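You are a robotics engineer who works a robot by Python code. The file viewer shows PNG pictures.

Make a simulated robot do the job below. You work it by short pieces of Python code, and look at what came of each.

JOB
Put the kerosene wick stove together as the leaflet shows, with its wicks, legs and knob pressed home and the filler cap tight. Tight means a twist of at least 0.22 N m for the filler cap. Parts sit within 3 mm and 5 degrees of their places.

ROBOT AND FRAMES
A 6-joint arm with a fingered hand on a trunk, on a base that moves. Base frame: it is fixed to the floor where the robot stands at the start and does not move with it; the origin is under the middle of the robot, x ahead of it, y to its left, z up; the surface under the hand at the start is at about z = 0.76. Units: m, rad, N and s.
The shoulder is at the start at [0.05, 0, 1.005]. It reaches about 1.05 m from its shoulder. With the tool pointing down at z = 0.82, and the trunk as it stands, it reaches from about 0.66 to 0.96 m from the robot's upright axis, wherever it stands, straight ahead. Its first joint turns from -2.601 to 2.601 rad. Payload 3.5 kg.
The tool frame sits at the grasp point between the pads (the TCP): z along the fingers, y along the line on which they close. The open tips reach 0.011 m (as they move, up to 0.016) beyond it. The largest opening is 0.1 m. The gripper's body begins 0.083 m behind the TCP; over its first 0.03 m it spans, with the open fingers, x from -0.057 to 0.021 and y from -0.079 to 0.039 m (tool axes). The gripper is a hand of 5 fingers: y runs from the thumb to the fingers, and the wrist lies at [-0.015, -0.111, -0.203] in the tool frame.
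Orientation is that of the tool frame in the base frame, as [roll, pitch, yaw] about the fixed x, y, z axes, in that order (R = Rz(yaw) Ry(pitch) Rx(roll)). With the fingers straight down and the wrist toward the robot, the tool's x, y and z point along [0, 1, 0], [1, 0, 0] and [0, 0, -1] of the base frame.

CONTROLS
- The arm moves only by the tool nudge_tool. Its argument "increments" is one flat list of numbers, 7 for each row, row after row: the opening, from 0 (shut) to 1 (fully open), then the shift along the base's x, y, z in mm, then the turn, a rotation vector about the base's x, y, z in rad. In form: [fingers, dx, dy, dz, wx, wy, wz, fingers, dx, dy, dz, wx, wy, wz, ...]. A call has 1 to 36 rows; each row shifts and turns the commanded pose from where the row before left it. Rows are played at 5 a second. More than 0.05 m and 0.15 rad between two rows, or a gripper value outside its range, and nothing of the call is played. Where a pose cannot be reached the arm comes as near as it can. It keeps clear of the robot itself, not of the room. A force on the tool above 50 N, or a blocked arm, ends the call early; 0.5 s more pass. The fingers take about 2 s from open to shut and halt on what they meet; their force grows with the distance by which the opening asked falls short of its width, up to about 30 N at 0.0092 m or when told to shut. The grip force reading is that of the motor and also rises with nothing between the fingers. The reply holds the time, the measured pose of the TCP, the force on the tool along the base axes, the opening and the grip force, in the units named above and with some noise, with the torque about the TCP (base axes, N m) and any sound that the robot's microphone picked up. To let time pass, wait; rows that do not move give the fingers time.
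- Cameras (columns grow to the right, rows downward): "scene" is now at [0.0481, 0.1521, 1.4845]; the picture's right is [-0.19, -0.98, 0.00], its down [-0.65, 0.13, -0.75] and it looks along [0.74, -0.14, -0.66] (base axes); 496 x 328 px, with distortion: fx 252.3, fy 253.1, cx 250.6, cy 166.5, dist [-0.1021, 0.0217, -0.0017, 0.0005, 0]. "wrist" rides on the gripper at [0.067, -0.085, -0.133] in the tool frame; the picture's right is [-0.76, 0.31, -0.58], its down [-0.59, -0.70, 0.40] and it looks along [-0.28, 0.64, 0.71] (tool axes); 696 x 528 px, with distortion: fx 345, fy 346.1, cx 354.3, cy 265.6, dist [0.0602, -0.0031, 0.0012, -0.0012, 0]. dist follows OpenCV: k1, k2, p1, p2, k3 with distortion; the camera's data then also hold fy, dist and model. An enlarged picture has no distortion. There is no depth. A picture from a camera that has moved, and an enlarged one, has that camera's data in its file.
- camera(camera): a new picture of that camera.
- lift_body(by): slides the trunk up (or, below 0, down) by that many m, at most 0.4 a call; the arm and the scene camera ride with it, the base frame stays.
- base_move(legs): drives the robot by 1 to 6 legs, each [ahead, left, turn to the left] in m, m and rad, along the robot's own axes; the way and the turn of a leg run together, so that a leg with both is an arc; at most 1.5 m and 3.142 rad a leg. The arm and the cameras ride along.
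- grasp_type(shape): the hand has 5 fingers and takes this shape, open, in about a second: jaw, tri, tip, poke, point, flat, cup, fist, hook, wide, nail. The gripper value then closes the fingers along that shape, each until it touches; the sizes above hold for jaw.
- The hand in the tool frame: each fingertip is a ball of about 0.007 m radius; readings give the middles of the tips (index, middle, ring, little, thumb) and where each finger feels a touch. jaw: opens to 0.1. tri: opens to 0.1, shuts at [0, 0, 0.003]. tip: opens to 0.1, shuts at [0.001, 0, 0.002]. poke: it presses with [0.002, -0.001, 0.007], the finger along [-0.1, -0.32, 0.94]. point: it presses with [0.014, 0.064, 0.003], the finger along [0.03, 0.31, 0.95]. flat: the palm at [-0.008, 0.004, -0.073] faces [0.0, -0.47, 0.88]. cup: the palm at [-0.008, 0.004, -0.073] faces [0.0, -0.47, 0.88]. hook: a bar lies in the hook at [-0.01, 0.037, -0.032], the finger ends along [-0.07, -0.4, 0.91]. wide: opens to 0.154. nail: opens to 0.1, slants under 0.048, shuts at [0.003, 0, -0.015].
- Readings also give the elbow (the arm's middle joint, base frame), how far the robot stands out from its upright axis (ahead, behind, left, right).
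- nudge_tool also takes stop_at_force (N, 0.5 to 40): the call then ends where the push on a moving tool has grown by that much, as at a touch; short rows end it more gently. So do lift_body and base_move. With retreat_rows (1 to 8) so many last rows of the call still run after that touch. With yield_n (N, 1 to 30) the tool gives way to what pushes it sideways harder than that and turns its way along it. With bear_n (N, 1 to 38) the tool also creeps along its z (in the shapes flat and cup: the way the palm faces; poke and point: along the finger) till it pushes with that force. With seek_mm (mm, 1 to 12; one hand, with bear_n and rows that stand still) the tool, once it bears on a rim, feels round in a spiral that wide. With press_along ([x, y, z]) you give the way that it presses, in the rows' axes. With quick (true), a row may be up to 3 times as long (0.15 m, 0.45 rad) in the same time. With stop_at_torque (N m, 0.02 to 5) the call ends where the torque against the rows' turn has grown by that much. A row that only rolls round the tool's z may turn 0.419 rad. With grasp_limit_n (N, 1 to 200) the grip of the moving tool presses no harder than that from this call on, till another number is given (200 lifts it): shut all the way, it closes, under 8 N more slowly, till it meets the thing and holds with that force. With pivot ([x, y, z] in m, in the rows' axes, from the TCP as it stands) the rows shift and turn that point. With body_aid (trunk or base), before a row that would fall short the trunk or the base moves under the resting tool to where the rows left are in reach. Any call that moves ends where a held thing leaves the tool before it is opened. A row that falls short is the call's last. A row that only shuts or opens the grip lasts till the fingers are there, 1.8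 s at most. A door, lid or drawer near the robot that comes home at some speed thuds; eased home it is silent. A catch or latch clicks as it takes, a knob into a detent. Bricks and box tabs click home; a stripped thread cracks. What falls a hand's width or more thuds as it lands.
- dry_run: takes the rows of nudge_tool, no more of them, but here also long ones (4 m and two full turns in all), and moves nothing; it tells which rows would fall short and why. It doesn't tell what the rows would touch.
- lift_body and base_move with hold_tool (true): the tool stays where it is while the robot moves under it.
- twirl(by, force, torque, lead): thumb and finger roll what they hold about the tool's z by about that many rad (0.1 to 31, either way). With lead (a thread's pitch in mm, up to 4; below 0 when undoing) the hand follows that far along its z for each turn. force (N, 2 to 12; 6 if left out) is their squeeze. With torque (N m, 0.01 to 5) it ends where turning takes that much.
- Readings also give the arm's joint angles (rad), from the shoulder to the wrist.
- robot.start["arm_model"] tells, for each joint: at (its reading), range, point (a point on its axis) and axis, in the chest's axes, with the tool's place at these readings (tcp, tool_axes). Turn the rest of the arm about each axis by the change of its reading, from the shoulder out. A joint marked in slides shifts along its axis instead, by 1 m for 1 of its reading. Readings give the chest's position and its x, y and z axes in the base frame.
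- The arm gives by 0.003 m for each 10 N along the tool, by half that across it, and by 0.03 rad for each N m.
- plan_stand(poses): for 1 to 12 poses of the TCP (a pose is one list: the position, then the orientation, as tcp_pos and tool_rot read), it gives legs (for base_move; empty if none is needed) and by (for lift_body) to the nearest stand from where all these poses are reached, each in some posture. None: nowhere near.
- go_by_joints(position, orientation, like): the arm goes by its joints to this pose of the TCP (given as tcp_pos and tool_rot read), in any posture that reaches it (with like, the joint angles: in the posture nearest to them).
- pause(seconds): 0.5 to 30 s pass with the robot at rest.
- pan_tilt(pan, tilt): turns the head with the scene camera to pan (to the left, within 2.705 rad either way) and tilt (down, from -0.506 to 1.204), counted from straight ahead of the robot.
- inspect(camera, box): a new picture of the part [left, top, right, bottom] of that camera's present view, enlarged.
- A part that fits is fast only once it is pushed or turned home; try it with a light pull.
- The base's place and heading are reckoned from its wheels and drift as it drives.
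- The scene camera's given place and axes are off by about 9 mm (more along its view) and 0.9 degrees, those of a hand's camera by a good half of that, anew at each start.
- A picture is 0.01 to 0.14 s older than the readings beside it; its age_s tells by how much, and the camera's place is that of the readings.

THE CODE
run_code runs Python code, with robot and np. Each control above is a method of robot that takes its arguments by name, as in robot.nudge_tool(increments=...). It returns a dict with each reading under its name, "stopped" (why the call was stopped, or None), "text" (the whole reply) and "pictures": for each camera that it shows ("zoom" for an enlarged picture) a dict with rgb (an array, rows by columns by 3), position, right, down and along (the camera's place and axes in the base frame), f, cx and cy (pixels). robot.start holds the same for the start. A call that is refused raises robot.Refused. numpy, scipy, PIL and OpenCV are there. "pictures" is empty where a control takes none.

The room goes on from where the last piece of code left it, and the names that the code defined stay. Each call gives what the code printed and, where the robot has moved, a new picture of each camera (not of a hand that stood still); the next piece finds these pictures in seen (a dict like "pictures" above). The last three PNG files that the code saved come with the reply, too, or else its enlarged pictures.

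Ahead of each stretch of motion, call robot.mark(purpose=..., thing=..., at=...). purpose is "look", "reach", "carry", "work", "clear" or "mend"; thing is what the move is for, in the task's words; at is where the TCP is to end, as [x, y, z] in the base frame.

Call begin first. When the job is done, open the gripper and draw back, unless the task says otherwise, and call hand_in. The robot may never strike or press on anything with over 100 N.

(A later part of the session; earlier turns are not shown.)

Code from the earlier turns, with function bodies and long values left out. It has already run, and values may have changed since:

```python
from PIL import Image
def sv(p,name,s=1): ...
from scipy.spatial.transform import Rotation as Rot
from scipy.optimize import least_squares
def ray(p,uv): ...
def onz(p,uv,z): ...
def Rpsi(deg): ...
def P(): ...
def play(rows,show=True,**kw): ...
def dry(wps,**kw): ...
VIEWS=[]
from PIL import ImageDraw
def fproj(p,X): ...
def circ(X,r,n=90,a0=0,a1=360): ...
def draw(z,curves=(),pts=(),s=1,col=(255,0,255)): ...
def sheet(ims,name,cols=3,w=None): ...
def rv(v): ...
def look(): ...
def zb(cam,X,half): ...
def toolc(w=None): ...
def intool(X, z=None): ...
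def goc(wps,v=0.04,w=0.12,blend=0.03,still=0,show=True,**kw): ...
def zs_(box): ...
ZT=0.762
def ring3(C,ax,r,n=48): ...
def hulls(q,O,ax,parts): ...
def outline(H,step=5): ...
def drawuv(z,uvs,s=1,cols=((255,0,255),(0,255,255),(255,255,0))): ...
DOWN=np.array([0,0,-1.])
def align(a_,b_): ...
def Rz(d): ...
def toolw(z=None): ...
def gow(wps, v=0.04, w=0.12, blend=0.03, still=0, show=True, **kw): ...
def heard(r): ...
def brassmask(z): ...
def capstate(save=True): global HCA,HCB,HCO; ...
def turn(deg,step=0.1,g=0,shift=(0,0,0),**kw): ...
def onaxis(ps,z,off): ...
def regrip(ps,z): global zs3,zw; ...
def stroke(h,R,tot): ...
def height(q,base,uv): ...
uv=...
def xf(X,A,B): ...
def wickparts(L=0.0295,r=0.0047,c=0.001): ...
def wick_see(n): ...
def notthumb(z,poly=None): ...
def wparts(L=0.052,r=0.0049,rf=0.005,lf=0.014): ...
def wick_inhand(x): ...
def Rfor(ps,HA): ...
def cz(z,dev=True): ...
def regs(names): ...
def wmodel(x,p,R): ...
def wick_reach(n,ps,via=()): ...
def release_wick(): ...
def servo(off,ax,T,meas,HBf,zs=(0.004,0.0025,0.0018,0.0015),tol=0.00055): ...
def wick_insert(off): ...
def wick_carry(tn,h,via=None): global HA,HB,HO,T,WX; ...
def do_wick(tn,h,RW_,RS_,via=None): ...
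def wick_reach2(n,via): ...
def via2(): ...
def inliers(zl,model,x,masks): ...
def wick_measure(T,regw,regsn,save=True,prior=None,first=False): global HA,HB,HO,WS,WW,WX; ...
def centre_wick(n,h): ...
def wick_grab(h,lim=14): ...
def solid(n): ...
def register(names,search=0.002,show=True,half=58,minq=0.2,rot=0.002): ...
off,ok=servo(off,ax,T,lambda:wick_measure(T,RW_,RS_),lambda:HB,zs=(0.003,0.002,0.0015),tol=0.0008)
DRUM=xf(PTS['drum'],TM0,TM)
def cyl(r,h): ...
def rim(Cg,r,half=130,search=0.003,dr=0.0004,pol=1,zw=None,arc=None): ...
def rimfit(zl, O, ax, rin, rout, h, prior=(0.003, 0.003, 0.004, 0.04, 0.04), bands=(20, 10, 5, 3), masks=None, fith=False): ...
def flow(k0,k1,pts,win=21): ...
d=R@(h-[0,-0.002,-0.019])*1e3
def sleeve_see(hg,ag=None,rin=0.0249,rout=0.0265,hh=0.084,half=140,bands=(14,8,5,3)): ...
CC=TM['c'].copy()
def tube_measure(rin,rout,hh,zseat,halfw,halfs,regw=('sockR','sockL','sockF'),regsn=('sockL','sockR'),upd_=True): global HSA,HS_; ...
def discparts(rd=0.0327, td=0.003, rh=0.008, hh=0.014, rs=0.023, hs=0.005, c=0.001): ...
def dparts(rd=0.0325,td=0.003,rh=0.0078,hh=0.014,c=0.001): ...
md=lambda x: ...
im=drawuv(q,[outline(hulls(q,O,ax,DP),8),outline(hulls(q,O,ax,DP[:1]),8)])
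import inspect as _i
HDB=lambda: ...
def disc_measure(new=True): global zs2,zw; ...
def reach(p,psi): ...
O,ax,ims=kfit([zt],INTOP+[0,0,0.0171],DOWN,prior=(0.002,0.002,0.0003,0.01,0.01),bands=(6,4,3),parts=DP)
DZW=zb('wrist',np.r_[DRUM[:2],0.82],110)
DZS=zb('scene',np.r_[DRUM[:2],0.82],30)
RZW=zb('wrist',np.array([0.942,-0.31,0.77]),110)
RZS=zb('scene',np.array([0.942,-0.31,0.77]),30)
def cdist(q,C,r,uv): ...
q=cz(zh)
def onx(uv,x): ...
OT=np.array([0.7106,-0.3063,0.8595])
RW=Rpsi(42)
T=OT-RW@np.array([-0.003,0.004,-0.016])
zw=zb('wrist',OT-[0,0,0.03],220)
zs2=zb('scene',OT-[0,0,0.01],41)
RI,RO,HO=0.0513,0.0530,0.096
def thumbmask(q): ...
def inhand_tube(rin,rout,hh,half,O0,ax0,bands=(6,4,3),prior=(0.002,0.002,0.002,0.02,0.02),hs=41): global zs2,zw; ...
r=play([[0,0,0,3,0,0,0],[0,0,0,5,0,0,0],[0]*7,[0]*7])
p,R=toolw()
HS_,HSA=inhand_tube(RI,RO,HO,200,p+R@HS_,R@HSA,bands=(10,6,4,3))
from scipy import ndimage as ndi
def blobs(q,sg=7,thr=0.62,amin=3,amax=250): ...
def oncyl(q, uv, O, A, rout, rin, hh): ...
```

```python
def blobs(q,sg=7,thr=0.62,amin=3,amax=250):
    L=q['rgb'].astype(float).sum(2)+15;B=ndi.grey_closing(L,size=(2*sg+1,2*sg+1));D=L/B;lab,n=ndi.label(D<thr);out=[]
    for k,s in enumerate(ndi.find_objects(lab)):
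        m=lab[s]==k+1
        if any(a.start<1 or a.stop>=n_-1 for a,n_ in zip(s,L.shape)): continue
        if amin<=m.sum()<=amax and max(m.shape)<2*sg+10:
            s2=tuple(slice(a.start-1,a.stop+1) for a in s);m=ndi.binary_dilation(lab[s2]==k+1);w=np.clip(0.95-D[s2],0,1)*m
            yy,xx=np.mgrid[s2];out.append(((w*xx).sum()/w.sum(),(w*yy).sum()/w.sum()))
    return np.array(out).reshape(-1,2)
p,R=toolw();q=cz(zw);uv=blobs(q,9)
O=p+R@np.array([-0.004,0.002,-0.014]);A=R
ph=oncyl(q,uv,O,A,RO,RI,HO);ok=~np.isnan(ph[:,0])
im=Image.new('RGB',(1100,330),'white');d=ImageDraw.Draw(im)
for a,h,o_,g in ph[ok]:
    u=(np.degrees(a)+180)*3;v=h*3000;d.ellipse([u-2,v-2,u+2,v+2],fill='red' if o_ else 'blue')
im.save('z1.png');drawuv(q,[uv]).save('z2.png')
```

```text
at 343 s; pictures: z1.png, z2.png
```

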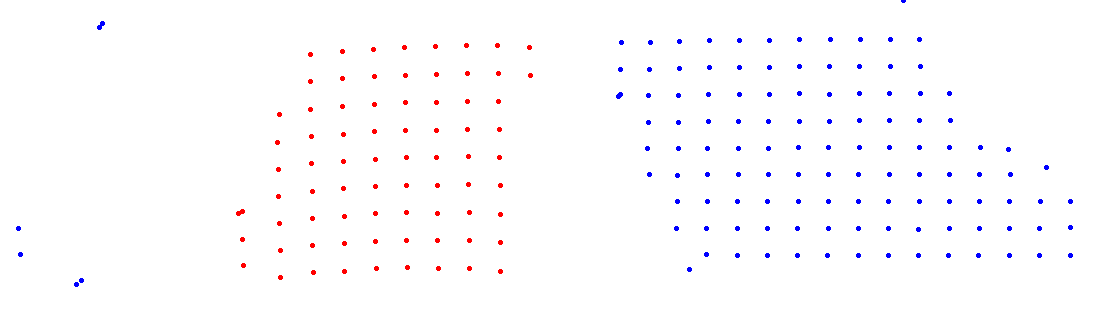

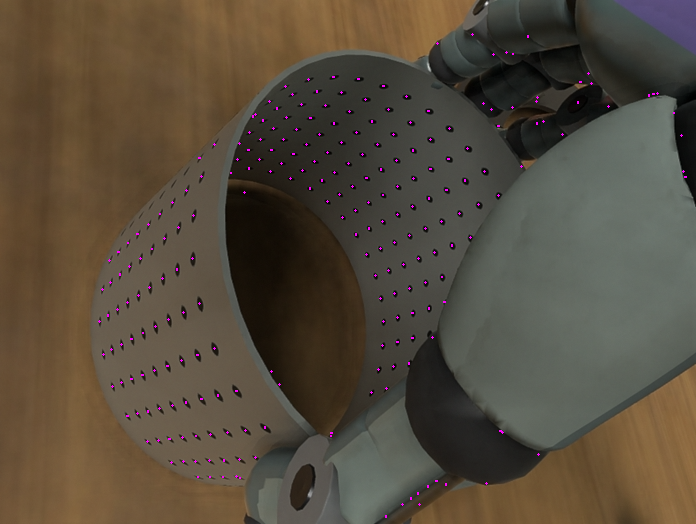

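```python
HM=dict(ro=0.0530,ri=0.0513,h0=0.012,dh=0.009,H=0.096)
def holefit(zl,O,A,free_r=False,sgs=None,its=5,verbose=True):
    qs=[cz(z) for z in zl];UV=[blobs(q,9 if z['cam']=='wrist' else 4,thr=0.62 if z['cam']=='wrist' else 0.72,amin=3 if z['cam']=='wrist' else 2) for q,z in zip(qs,zl)]
    ro,ri=HM['ro'],HM['ri'];O=np.array(O,float);A=A.copy();dp=np.radians(10)
    for it in range(its):
        PH=[oncyl(q,uv,O,A,ro,ri,HM['H']) for q,uv in zip(qs,UV)]
        if it==0:
            al=np.vstack(PH);al=al[~np.isnan(al[:,0])&(al[:,3]>0.6)];f0=np.angle(np.exp(36j*al[:,0]).sum())/36;A=A@rv([0,0,f0]);PH=[ph-[f0,0,0,0] for ph in PH]
        M=[]
        for ph,uv in zip(PH,UV):
            ok=~np.isnan(ph[:,0])&(ph[:,3]>(0.65 if it<2 else 0.35));ph=ph[ok];uv=uv[ok];i=np.round(ph[:,0]/dp);j=np.round((ph[:,1]-HM['h0'])/HM['dh'])
            g=(j>=0)&(j<=8)&(np.abs(ph[:,0]/dp-i)<0.4)&(np.abs((ph[:,1]-HM['h0'])/HM['dh']-j)<0.42);M.append((i[g]*dp,HM['h0']+j[g]*HM['dh'],ph[g,2]>0,uv[g]))
        def pts(x,m):
            r_=np.where(m[2],ro+x[6],ri+x[7]);return O+x[:3]+np.c_[r_*np.cos(m[0]),r_*np.sin(m[0]),m[1]]@(A@rv(x[3:6])).T
        f=lambda x:np.concatenate([(fproj(q,pts(x,m))-m[3]).ravel() for q,m in zip(qs,M) if len(m[0])]+[x[6:]/(0.003 if free_r and it>0 else 1e-6)])
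        s=least_squares(f,np.zeros(8),loss='cauchy',f_scale=2 if it<2 else 0.6,x_scale=[1e-3]*3+[1e-2]*3+[1e-3]*2);x=s.x
        PP=[pts(x,m) for m in M];O=O+x[:3];A=A@rv(x[3:6]);ro+=x[6];ri+=x[7]
    if verbose: print('holes',[len(m[0]) for m in M],'med',np.median(np.abs(s.fun)).round(2),'ro,ri',round(ro,4),round(ri,4))
    ims=[drawuv(q,[np.vstack([outline(hulls(q,O,A[:,2],cyl(ro,HM['H'])),9),fproj(q,ring3(O,A[:,2],ri))]),fproj(q,P_) if len(P_) else np.zeros((0,2))],s=1.5 if z['cam']=='wrist' else 2) for q,P_,z in zip(qs,PP,zl)]
    return O,A,ims
O,A,ims=holefit([zw],p+R@np.array([-0.003,0.002,-0.014]),R,free_r=True);print(intool(O,zw)*1e3,R.T@A[:,2],O)
ims[0].save('z1.png')
```

```text
holes [182] med 0.06 ro,ri 0.0536 0.0515
[ -4.248    0.5515 -13.3028] [0.0059 0.0077 1.    ] [ 0.7099 -0.3098  0.864 ]
at 343 s; pictures: z1.png
```

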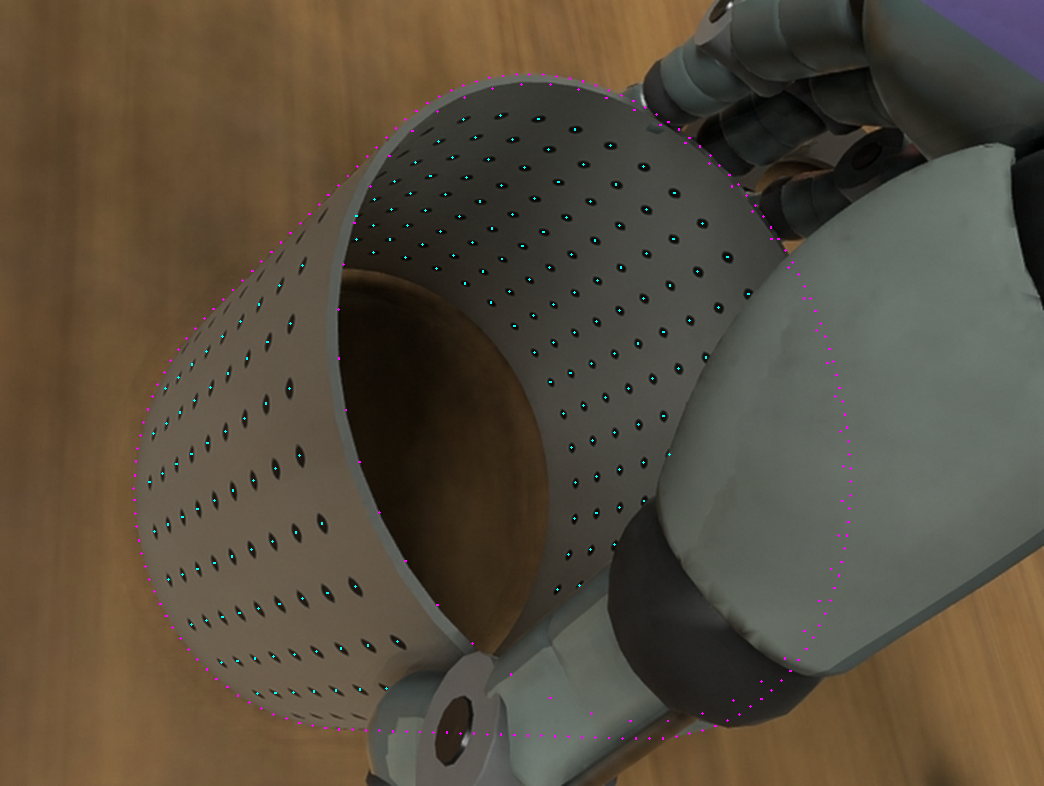

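```python
HM.update(ro=0.0536,ri=0.0515)
HS_=intool(O,zw);HSR=R.T@A;HSA=HSR[:,2]
RW=align(Rpsi(65)@HSA,DOWN)@Rpsi(65);HSB=lambda:HS_+HSA*0.096
T=np.r_[CC[:2],0.895]-RW@HSB();print(T)
wps=[((0.708,-0.298,0.905),44,0),((0.732,-0.17,1.005),54,0),((0.755,-0.04,1.034),62,0),((T[0],T[1]-0.004,1.034),RW,0),(T,RW,0)]
dry(wps)
r=goc(wps,v=0.035,w=0.1,blend=0.02,still=1);print(r['touch'])
def out_measure(regw=('sockR','sockL'),regsn=('sockL','sockR'),upd_=True):
    global HS_,HSR,HSA,zw,zs2
    V=look();rims=register(list(regw),search=0.004,minq=0.2,rot=0.003);regs(list(regsn))
    p,R=toolw();c=p+R@HS_-[0,0,0.045];zw=zb('wrist',c,230);zs2=zb('scene',c,41)
    O,A,ims=holefit([zw],p+R@HS_,R@HSR);off=O+A[:,2]*0.096-np.r_[CC[:2],0.8285]
    print('in hand',intool(O,zw)*1e3,R.T@A[:,2],'bottom',off*1e3,A[:,2])
    O2,A2,ims2=holefit([zs2],O,A,its=3);print('scene: bottom',(O2+A2[:,2]*0.096-np.r_[CC[:2],0.8285])*1e3,A2[:,2])
    O3,A3,ims3=holefit([zw,zs2],O,A,its=3);print('both: bottom',(O3+A3[:,2]*0.096-np.r_[CC[:2],0.8285])*1e3,A3[:,2])
    if upd_: HS_=intool(O,zw);HSR=R.T@A;HSA=HSR[:,2]
    im=ims[0];d=ImageDraw.Draw(im)
    for rr,zz in ((0.05,0.8365),(0.0645,0.8285)):
        for u,v in (fproj(cz(zw),circ(np.r_[CC[:2],zz],rr))+0.5)*1.5-0.5: d.ellipse([u-1,v-1,u+1,v+1],fill='yellow')
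    q=cz(zs2);im2=drawuv(q,[outline(hulls(q,O,A[:,2],cyl(0.0534,0.096)),6),np.vstack([fproj(q,circ(np.r_[CC[:2],zz],rr)) for rr,zz in ((0.05,0.8365),(0.0645,0.8285))])],s=2)
    sheet([im,im2],'z1.png');return off,A[:,2]
off,ax=out_measure()
```

```text
[0.7639 0.0377 0.9777]
every row is in reach
fingertips at the last pose, as now bent (base frame): [[0.783, 0.095, 0.982], [0.799, 0.088, 0.976], [0.814, 0.08, 0.979], [0.826, 0.068, 0.999], [0.738, -0.014, 0.977]]
t 347.4 p [0.7641 0.0389 0.977 ] tilt/psi [-0.06  0.44 65.04] F [0.7, -0.4, -1.0] T [-0.03, 0.0, -0.01] gap 0.1035 gf 16.3 STOP: None
   cam-based [0.7639 0.0381 0.9777] [-0.05  0.4  64.98] err mm [ 0.   0.5 -0. ]
[[0.0065, 0.0538, -0.0134], [-0.0087, 0.0548, -0.0137], [-0.0264, 0.05, -0.0119], None, [-0.0007, -0.053, 0.0017]]
view 100 cam in tool [  65.4  -85.8 -133.6]
reg 100 [ 0.2 -1.6 -1.3  1.8 -3.3 -2.9] ['sockL'] [0. 0.]
scene reg [ 0.06 -0.06 -0.  ] spread [0.11 0.19 0.  ] 2
holes [184] med 0.07 ro,ri 0.0536 0.0515
in hand [ -4.8748   1.0371 -12.6485] [0.0272 0.01   0.9996] bottom [-0.2269  0.4295 64.9104] [-0.0192  0.0156 -0.9997]
holes [224] med 0.04 ro,ri 0.0536 0.0515
scene: bottom [ 2.947   0.6073 61.9841] [-0.0244  0.013  -0.9996]
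holes [183, 223] med 0.36 ro,ri 0.0536 0.0515
both: bottom [-0.146   0.4717 64.9255] [-0.019   0.0152 -0.9997]
at 347 s; pictures: scene, wrist
```

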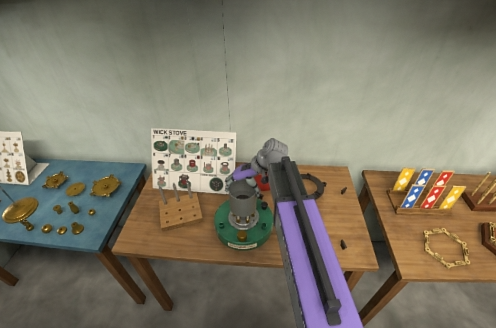

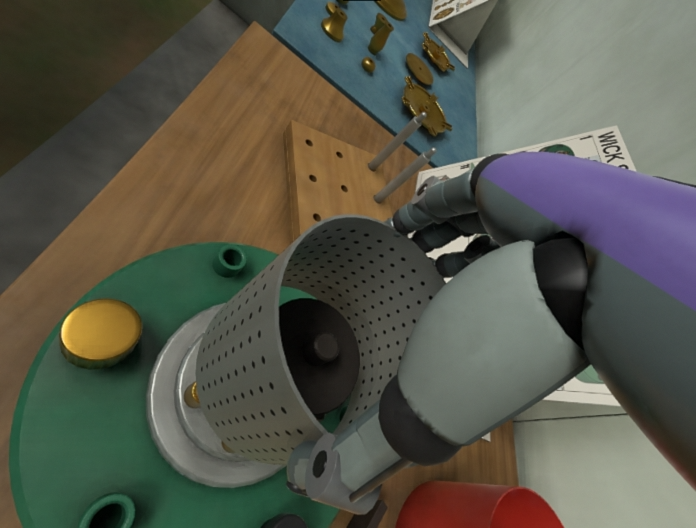

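```python
p,R=toolw();RW=align(ax,DOWN)@R
T=np.r_[CC[:2],0.8408]-RW@HSB()
r=gow([(T+[0,0,0.035],RW,0),(T,RW,0)],v=0.012,w=0.02,blend=0.0,still=1,stop_at_force=5)
src=_i.getsource(out_measure).replace("sheet([im,im2],'z1.png')","sheet([im.resize((960,723)),im2.resize((960,627))],'z1.png')");exec(src)
off,ax=out_measure()
```

```text
t 350.6 p [0.7612 0.0387 0.9242] tilt/psi [-1.38  0.72 64.97] F [0.2, 0.8, -1.4] T [0.0, -0.01, -0.01] gap 0.1073 gf 15.8 STOP: None
view 101 cam in tool [  65.   -84.5 -133.9]
reg 101 [-0.1 -1.5 -1.5  1.8 -2.8 -2.6] ['sockL'] [-0.  0.]
scene reg [ 0.06 -0.   -0.  ] spread [0.11 0.2  0.  ] 2
holes [135] med 0.1 ro,ri 0.0536 0.0515
in hand [ -5.3659   0.7616 -11.9779] [0.0825 0.0017 0.9966] bottom [-5.9244  0.9062 11.7774] [-0.0548  0.0163 -0.9984]
holes [168] med 0.04 ro,ri 0.0536 0.0515
scene: bottom [-3.638   0.5313  9.6004] [-0.0599  0.0147 -0.9981]
holes [135, 167] med 0.3 ro,ri 0.0536 0.0515
both: bottom [-5.9013  0.8548 11.9607] [-0.0543  0.0157 -0.9984]
at 351 s; pictures: scene, wrist, z1.png
```

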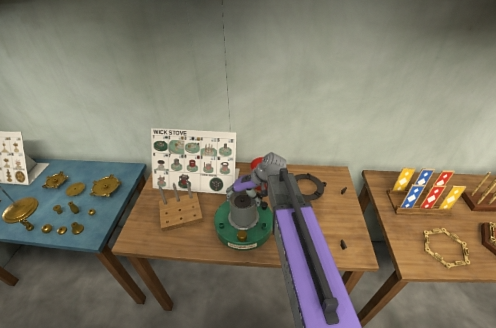

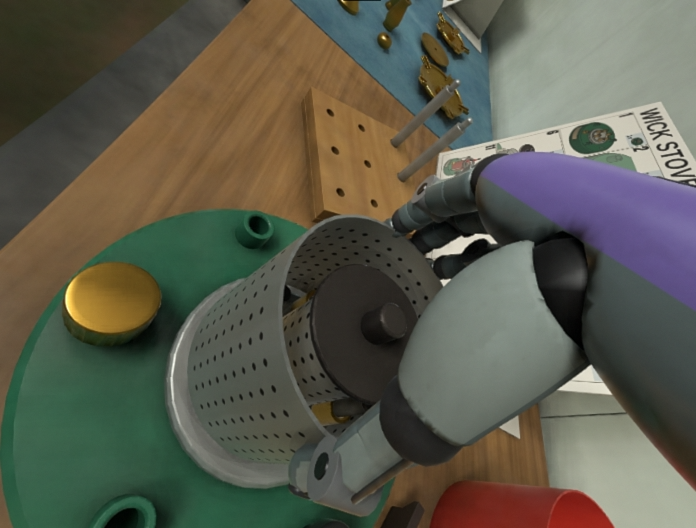

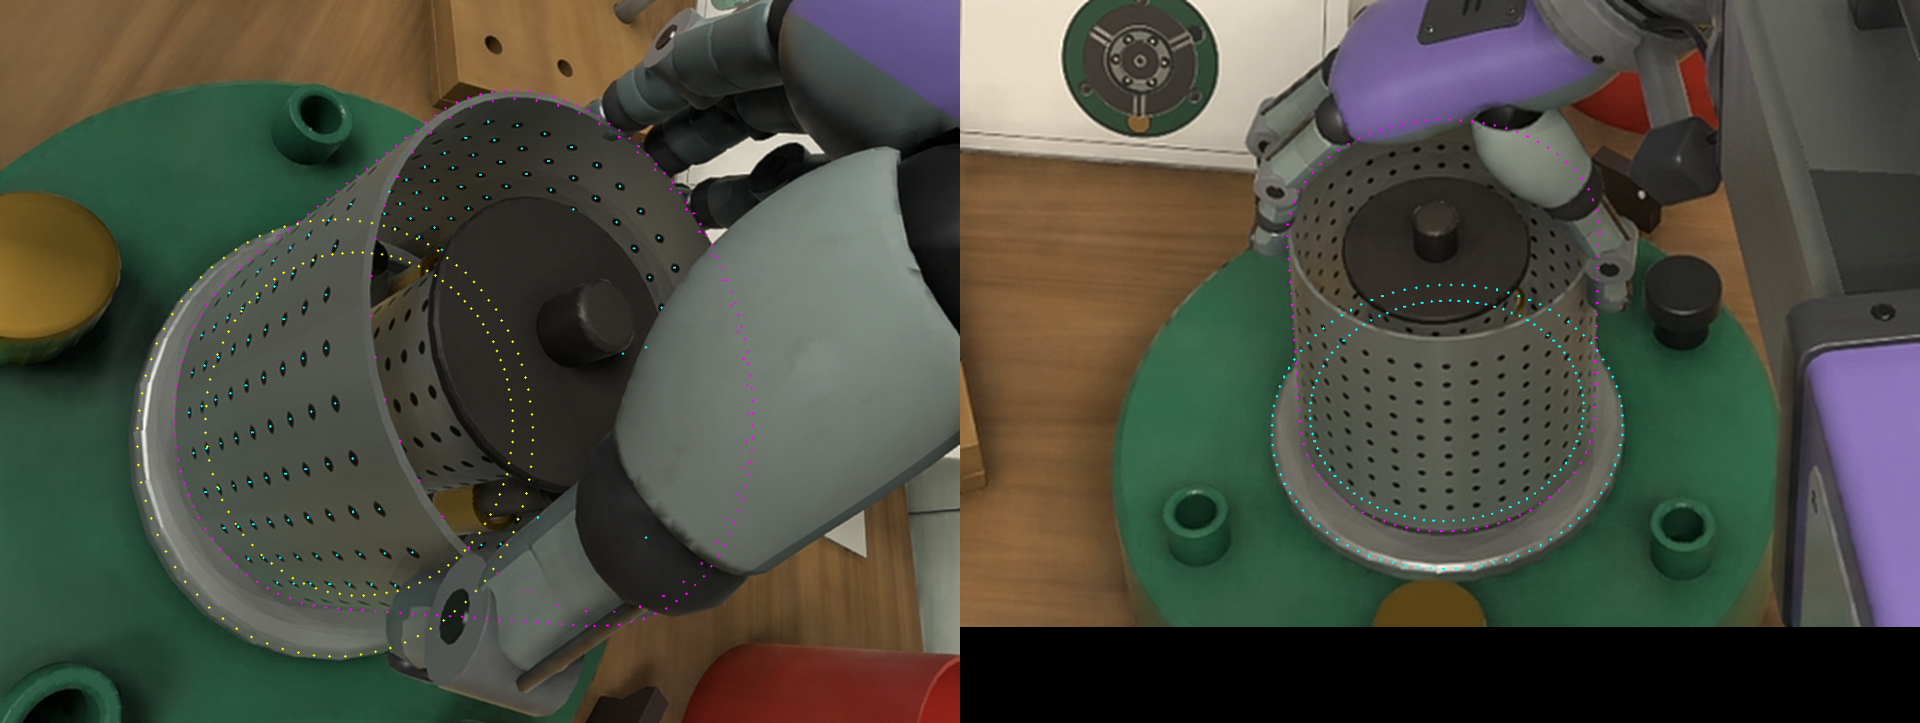

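```python
p,R=toolw();HSA2=rv([0,0.012,0])@HSA;print(HSA,HSA2)
RW=align(R@HSA2,DOWN)@R
T=np.r_[CC[:2],0.8395]-RW@(HS_+HSA2*0.096);d=T-p;w=Rot.from_matrix(RW@R.T).as_rotvec();print(d*1e3,w)
r=play([[0,*(d*500),*(w/2)]]*2);print(r['touch'])
off,ax=out_measure()
```

```text
[0.0825 0.0017 0.9966] [0.0945 0.0017 0.9955]
[ 1.4726  0.3921 -0.9452] [-0.0214 -0.0656  0.    ]
t 351.5 p [0.7623 0.0399 0.9237] tilt/psi [-5.1   0.43 64.89] F [0.1, 0.1, -1.7] T [-0.03, 0.0, -0.01] gap 0.104 gf 16.0 STOP: None
[[0.0065, 0.0535, -0.0122], [-0.0085, 0.0548, -0.0122], [-0.0267, 0.0495, -0.0099], None, [-0.0002, -0.0532, 0.0023]]
view 102 cam in tool [  65.7  -83.6 -131.7]
reg 102 [ 0.1 -1.8 -1.6  1.4 -3.  -2.9] ['sockL'] [-0.  0.]
scene reg [ 0.15 -0.   -0.  ] spread [0.11 0.21 0.  ] 2
holes [135] med 0.09 ro,ri 0.0536 0.0515
in hand [ -4.8771   0.9409 -11.9361] [0.0898 0.0049 0.9959] bottom [-0.1617  1.961   9.2306] [ 0.0031 -0.0009 -1.    ]
holes [168] med 0.05 ro,ri 0.0536 0.0515
scene: bottom [2.119  0.7886 7.7806] [-0.0022 -0.003  -1.    ]
holes [135, 166] med 0.39 ro,ri 0.0536 0.0515
both: bottom [-0.4951  1.2828 10.81  ] [ 0.0059 -0.0022 -1.    ]
at 352 s; pictures: scene, wrist, z1.png
```

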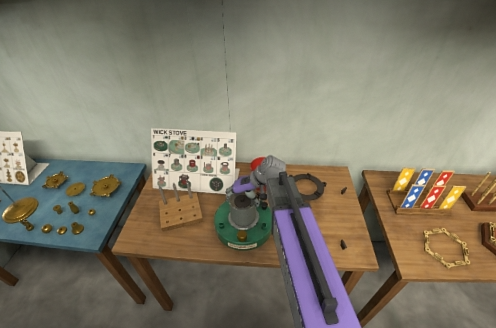

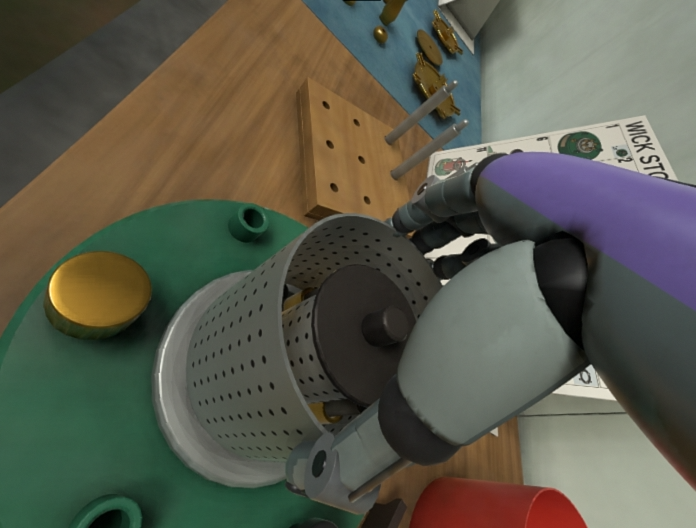

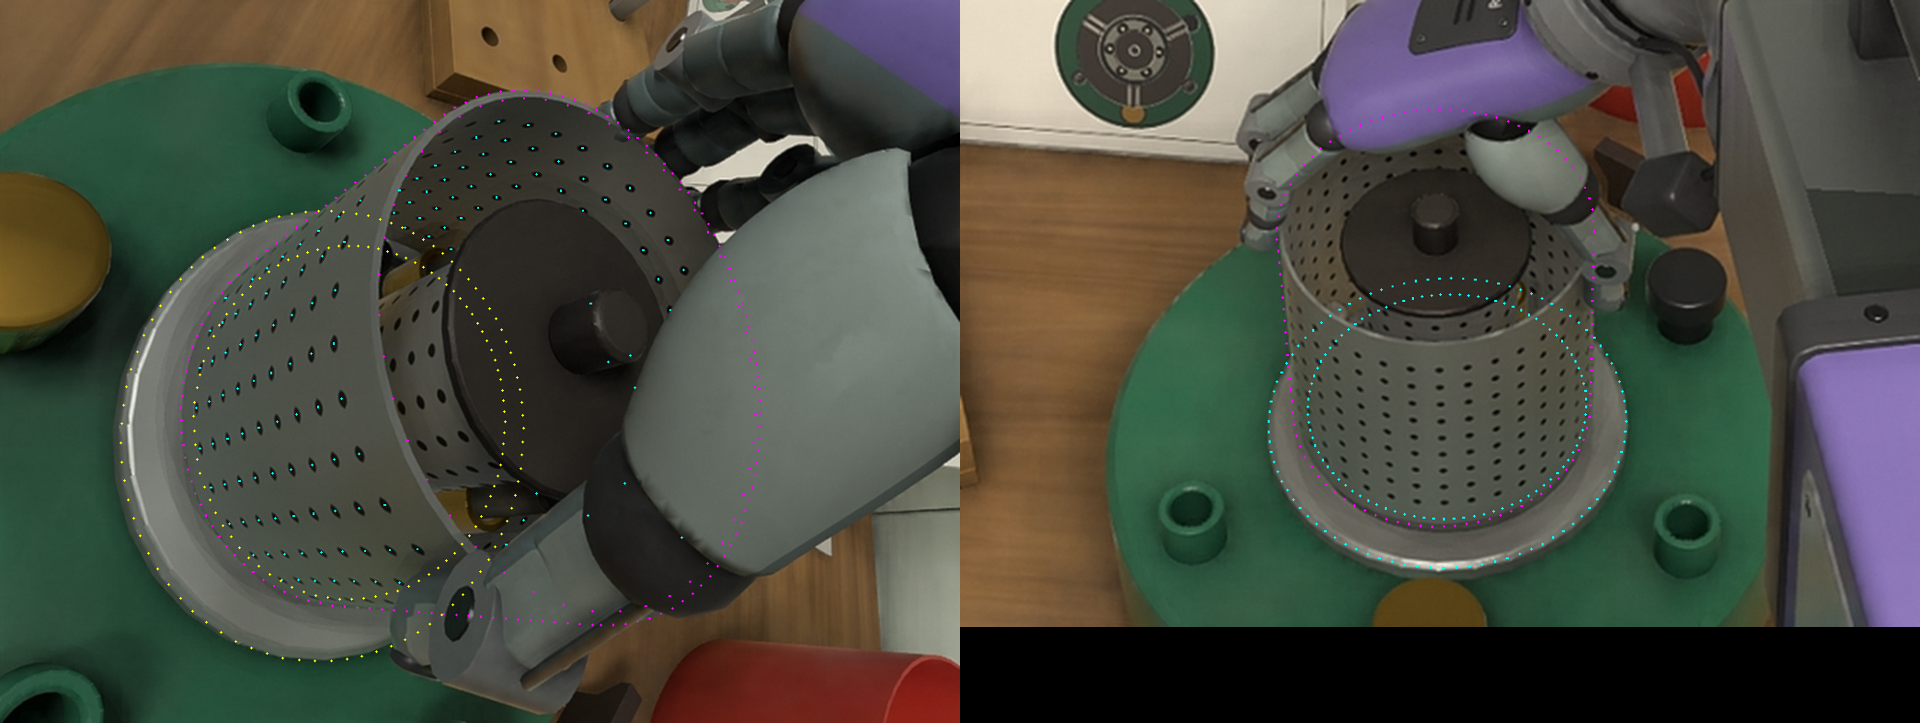

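```python
r=play([[0,0.6,-1.1,-1.5,0,0,0]]+[[0,0,0,-2.5,0,0,0]]*5,stop_at_force=4);print(r['touch'],heard(r))
off,ax=out_measure()
```

```text
t 353.5 p [0.763  0.0389 0.9136] tilt/psi [-5.1   0.43 64.89] F [0.6, 0.2, 0.4] T [0.02, -0.03, 0.02] gap 0.1069 gf 15.5 STOP: stopped in row 6: the force on the tool changed by as much as was asked; the commanded pose now lies on the row's line, as far along as the tool got
[[0.0061, 0.0528, -0.0123], [-0.0092, 0.054, -0.0118], [-0.0274, 0.0499, -0.0093], None, [-0.0011, -0.0545, 0.0017]] []
view 103 cam in tool [  65.7  -84.8 -131.5]
reg 103 [-0.5 -1.4 -1.5  2.  -2.3 -2.2] ['sockL'] [-0.  0.]
scene reg [ 0.11 -0.06 -0.  ] spread [0.09 0.21 0.  ] 2
holes [126] med 0.1 ro,ri 0.0536 0.0515
in hand [ -5.507    0.6526 -12.0561] [0.0897 0.0034 0.996 ] bottom [ 0.1739 -0.2506 -0.6476] [ 0.0037 -0.001  -1.    ]
holes [166] med 0.05 ro,ri 0.0536 0.0515
scene: bottom [ 1.9941 -0.9333 -2.1817] [-0.0023 -0.0036 -1.    ]
holes [128, 165] med 0.36 ro,ri 0.0536 0.0515
both: bottom [ 0.0668 -0.4926 -0.1324] [ 0.0045 -0.0023 -1.    ]
at 353 s; pictures: scene, wrist, z1.png
```

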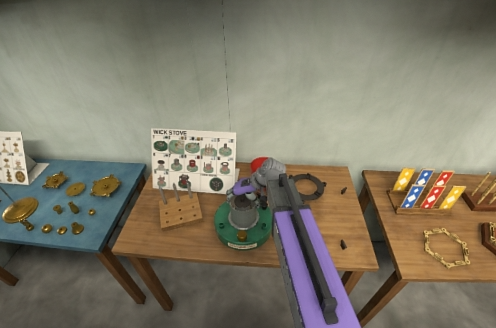

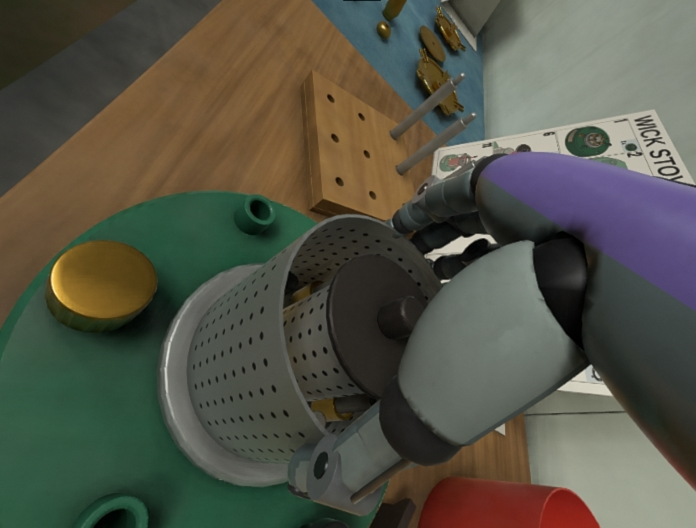

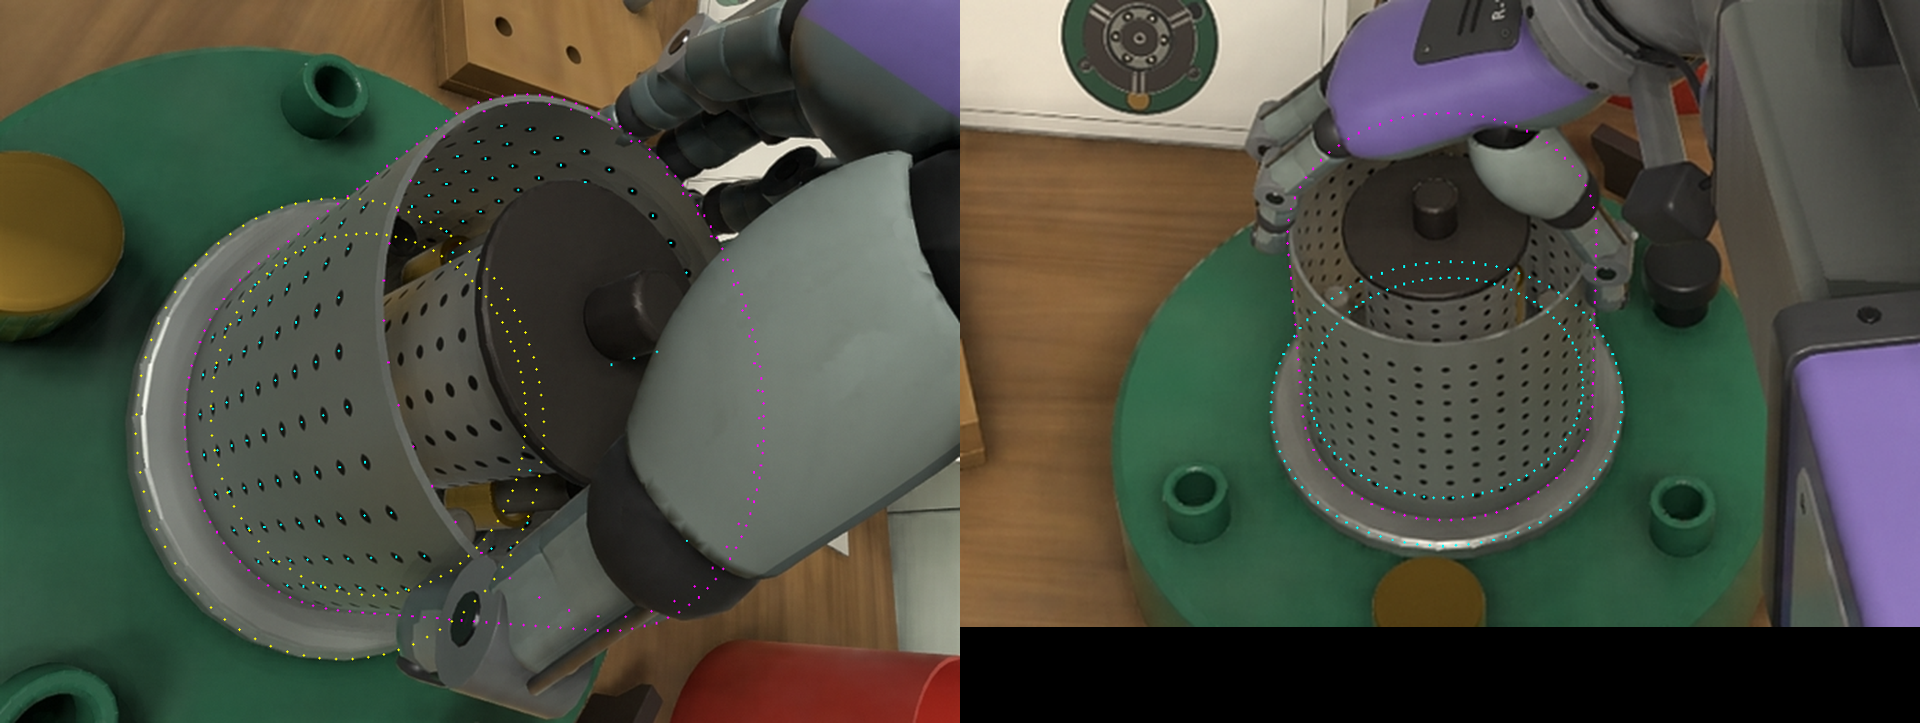

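```python
p=P()
robot.mark(purpose='clear',thing='outer sleeve',at=[float(p[0]),float(p[1]),0.95])
r=play([[0.86,0,0,0,0,0,0],[0.88,0,0,6,0,0,0],[0.88,0,0,16,0,0,0],[0.88,0,0,14,0,0,0]]);print(r['fingertips'])
V=look();register(['sockR','sockL'],search=0.004);regs(['sockL','sockR'])
p,R=toolc();zh=zb('scene',p+[0,0,0.02],35);q=cz(zh);zhw=zb('wrist',p+R@[0,0.02,-0.01],230)
tips=np.array(r['fingertips'])
draw(q,pts=[p+R@t for t in tips]+[p],s=2.4).save('z1.png')
sheet([Image.fromarray(z['rgb']) for z in (DZW,DZS,RZW,RZS)],'z2.png',cols=2)
```

```text
t 355.7 p [0.7629 0.0373 0.9497] tilt/psi [-5.21  0.43 64.89] F [0.3, 0.3, 0.4] T [-0.02, -0.01, 0.02] gap 0.1354 gf 0.0 STOP: None
[[0.0064, 0.0729, -0.012], [-0.0106, 0.0738, -0.0085], [-0.0273, 0.0749, -0.0118], [-0.0446, 0.0687, -0.0344], [-0.0002, -0.0756, -0.0076]]
view 104 cam in tool [  67.3  -83.9 -133. ]
reg 104 [ 1.  -2.5 -1.6  1.6 -3.5 -3.1] ['sockL'] [0. 0.]
scene reg [ 0.21 -0.01 -0.  ] spread [0.13 0.19 0.  ] 2
at 356 s; pictures: scene, wrist, z1.png, z2.png
```

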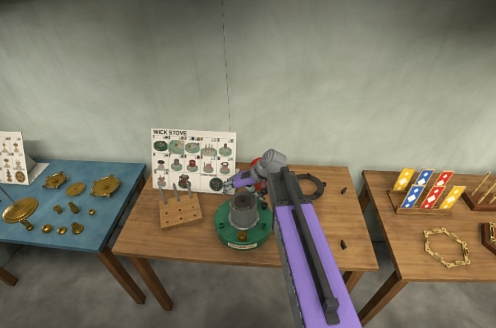

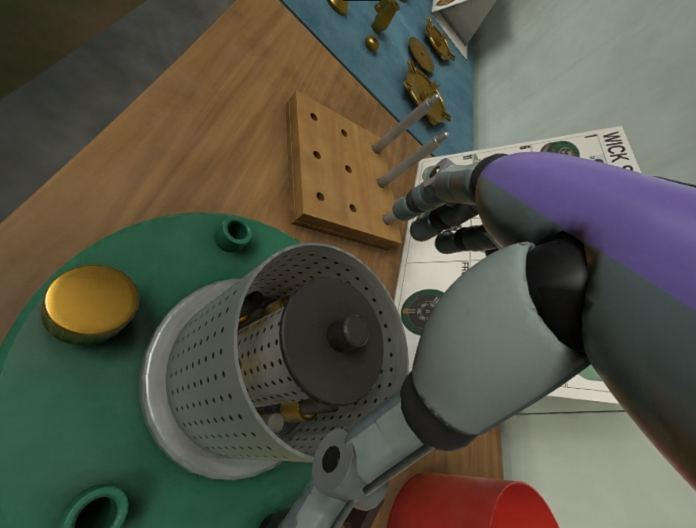

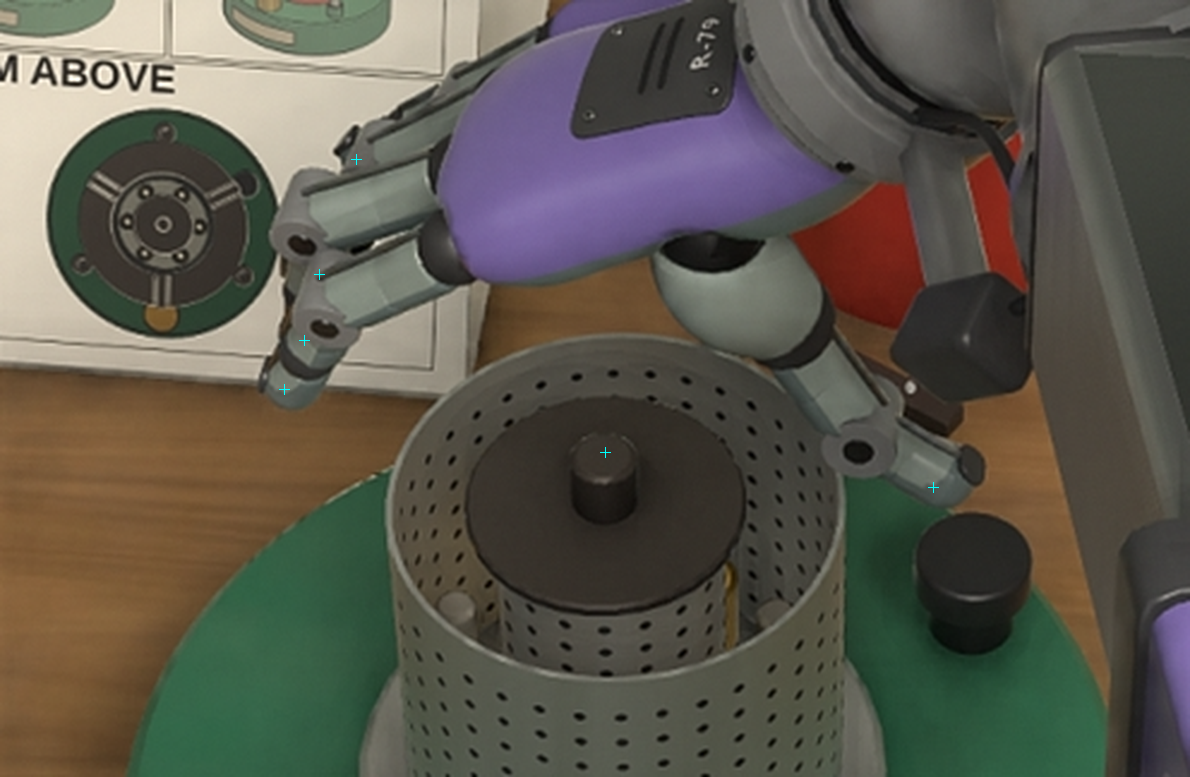

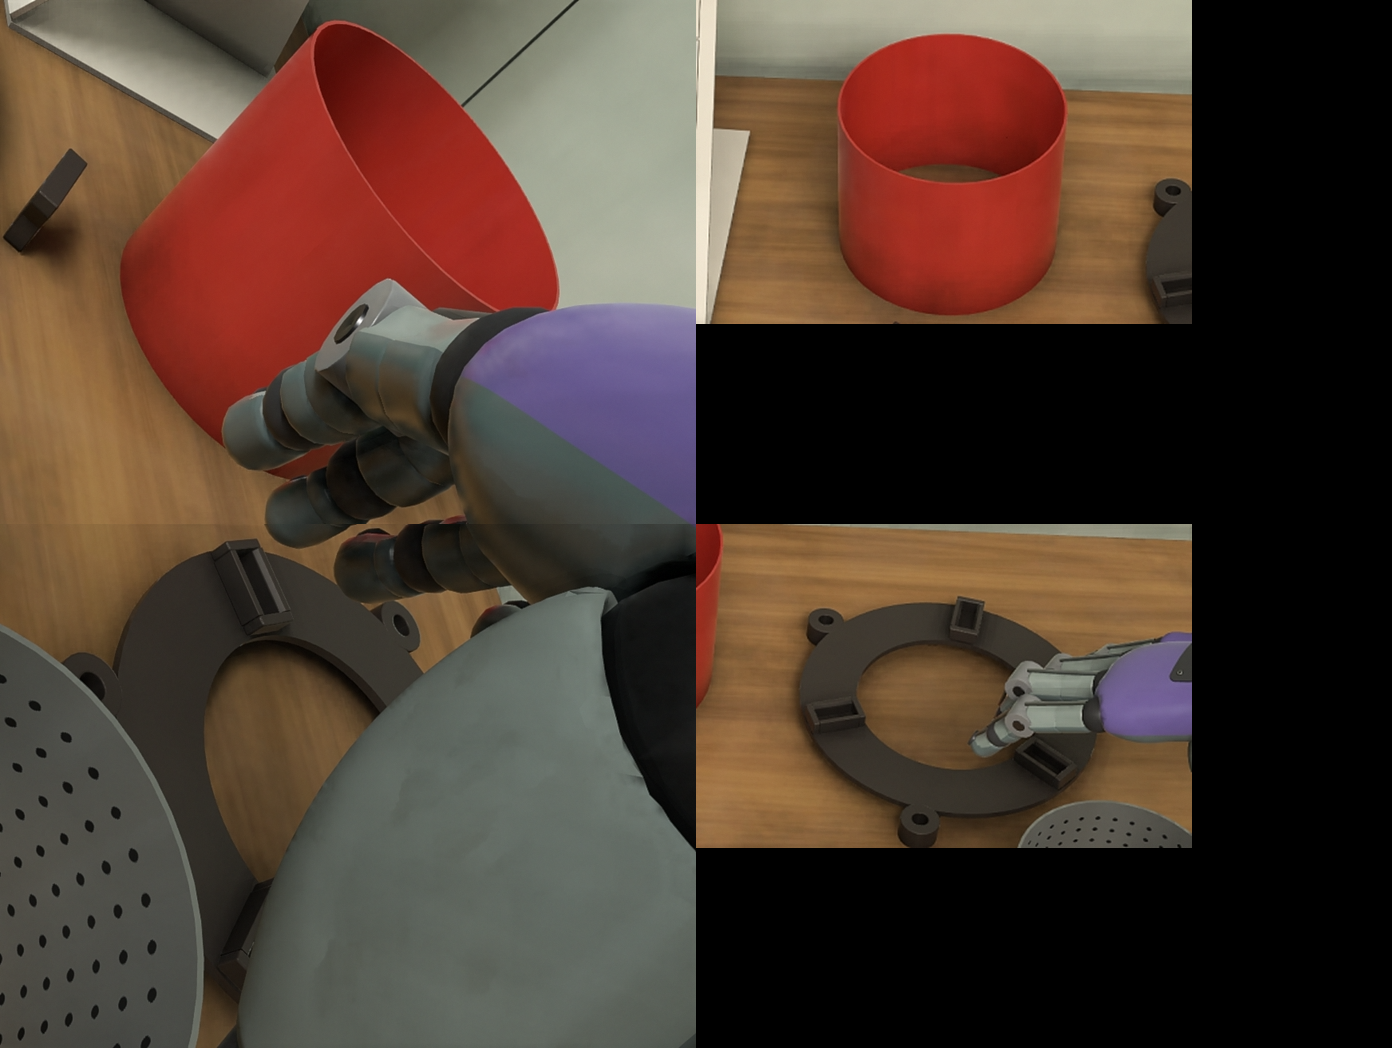

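```python
print('thumb tip',onx((933,487),0.0),'IP',onx((858,451),0.011),'MCP',onx((800,340),0.005),'base',onx((710,250),0.0))
print('index tip',onx((284,389),0.0064),'DIP',onx((300,360),0.008),'PIP',onx((323,327),0.017),'MCP',onx((443,250),0.008))
def wonx(view,uv,x):
    w=cz(VIEWS[view]['wrist'],False);p_,R_=toolc(VIEWS[view]['wrist']);o,d=ray(w,uv);o=R_.T@(o-p_);d=R_.T@d;return ((o+d*(x-o[0])/d[0])*1e3).round(0)
print('IP by hand camera: 152',wonx(96,(328,487),0.011),'135',wonx(104,(331,458),0.011),'107',wonx(103,(320,465),0.011))
sheet([Image.fromarray(VIEWS[k]['wrist']['rgb'][330:528,230:500]).resize((540,396),Image.LANCZOS) for k in (96,97,104,98)],'z1.png',cols=2)
O,ax,ims=rimfit([DZW,DZS],np.r_[DRUM[:2],0.867],DOWN,0.066,0.0675,0.105,prior=(0.005,0.005,0.005,0.003,0.003),bands=(20,12,8,5,3),fith=True);print(O,ax)
sheet(ims,'z2.png')
```

```text
thumb tip [  0. -76.  -8.] IP [ 11. -61. -32.] MCP [  5. -48. -60.] base [  0. -27. -79.]
index tip [  6.  73. -12.] DIP [  8.  67. -26.] PIP [ 17.  56. -52.] MCP [  8.  30. -74.]
IP by hand camera: 152 [ 11. -67. -32.] 135 [ 11. -60. -29.] 107 [ 11. -62. -25.]
n [(153, 113), (116, 40)] inl 310 h 0.1073
[ 1.0118 -0.112   0.8692] [-0.0002 -0.005  -1.    ]
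at 356 s; pictures: z1.png, z2.png
```

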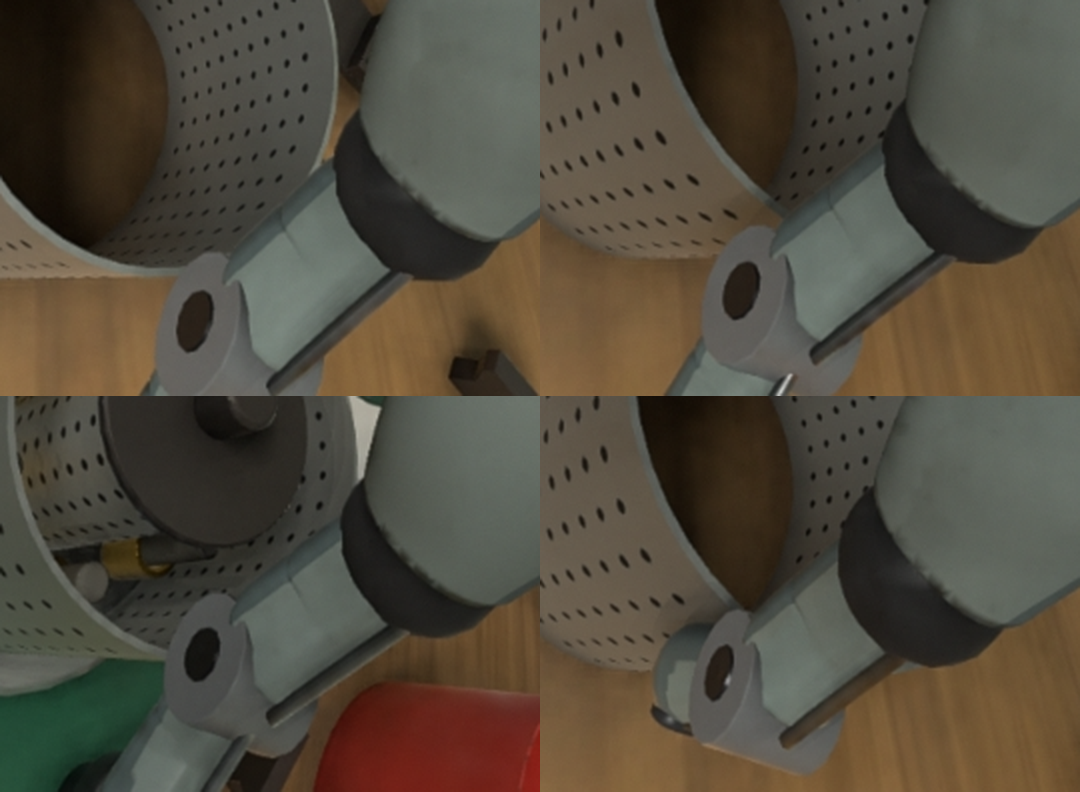

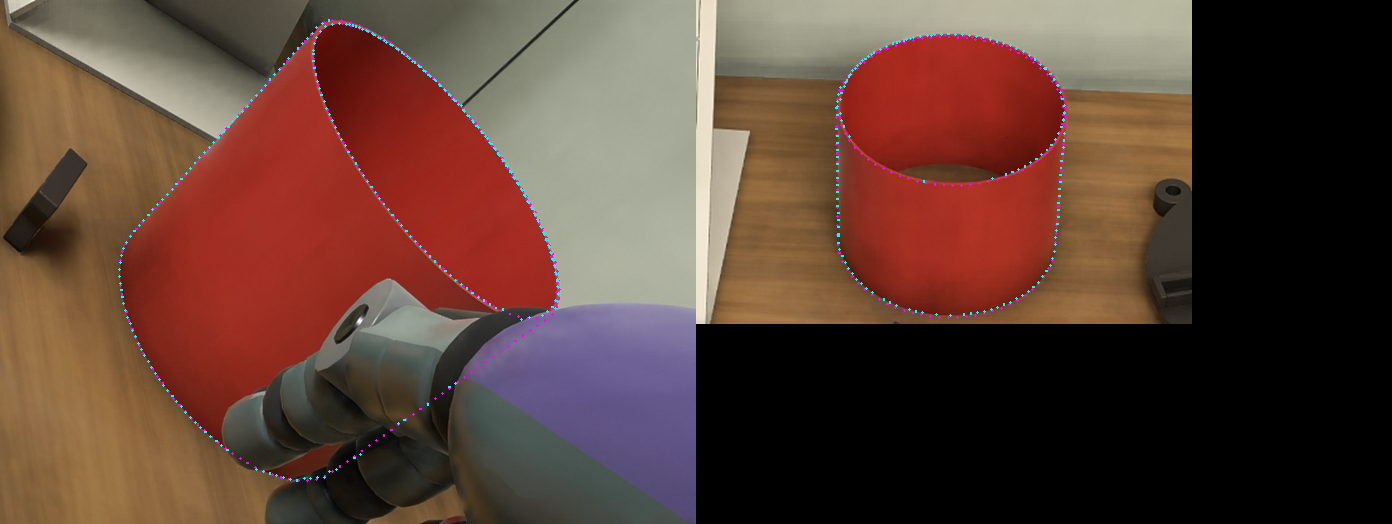

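```python
zl_=zs_([200,120,290,200]);q=cz(zl_);sv(zl_,'z1.png',2);print(zl_['rgb'].shape)
for k in (96,92):
    s=cz(VIEWS[k]['scene']);print(k,'foot right',onz(s,(234.5,194),ZT),'foot left',onz(s,(152,188),ZT))
F=onz(cz(VIEWS[96]['scene']),(234.5,194),ZT);F0=onz(cz(VIEWS[96]['scene']),(152,188),ZT)
o,d=ray(cz(VIEWS[96]['scene']),(236,132.5));n=(F-F0)/np.linalg.norm(F-F0);print('top right',o+d*((F-o)@n)/(d@n),n)
```

```text
(324, 496, 3)
96 foot right [0.9591 0.0455 0.762 ] foot left [1.0841 0.4502 0.762 ]
92 foot right [0.959  0.0459 0.762 ] foot left [1.0838 0.4506 0.762 ]
top right [1.0884 0.0056 1.0284] [-0.295  -0.9555  0.    ]
at 356 s; pictures: z1.png
```

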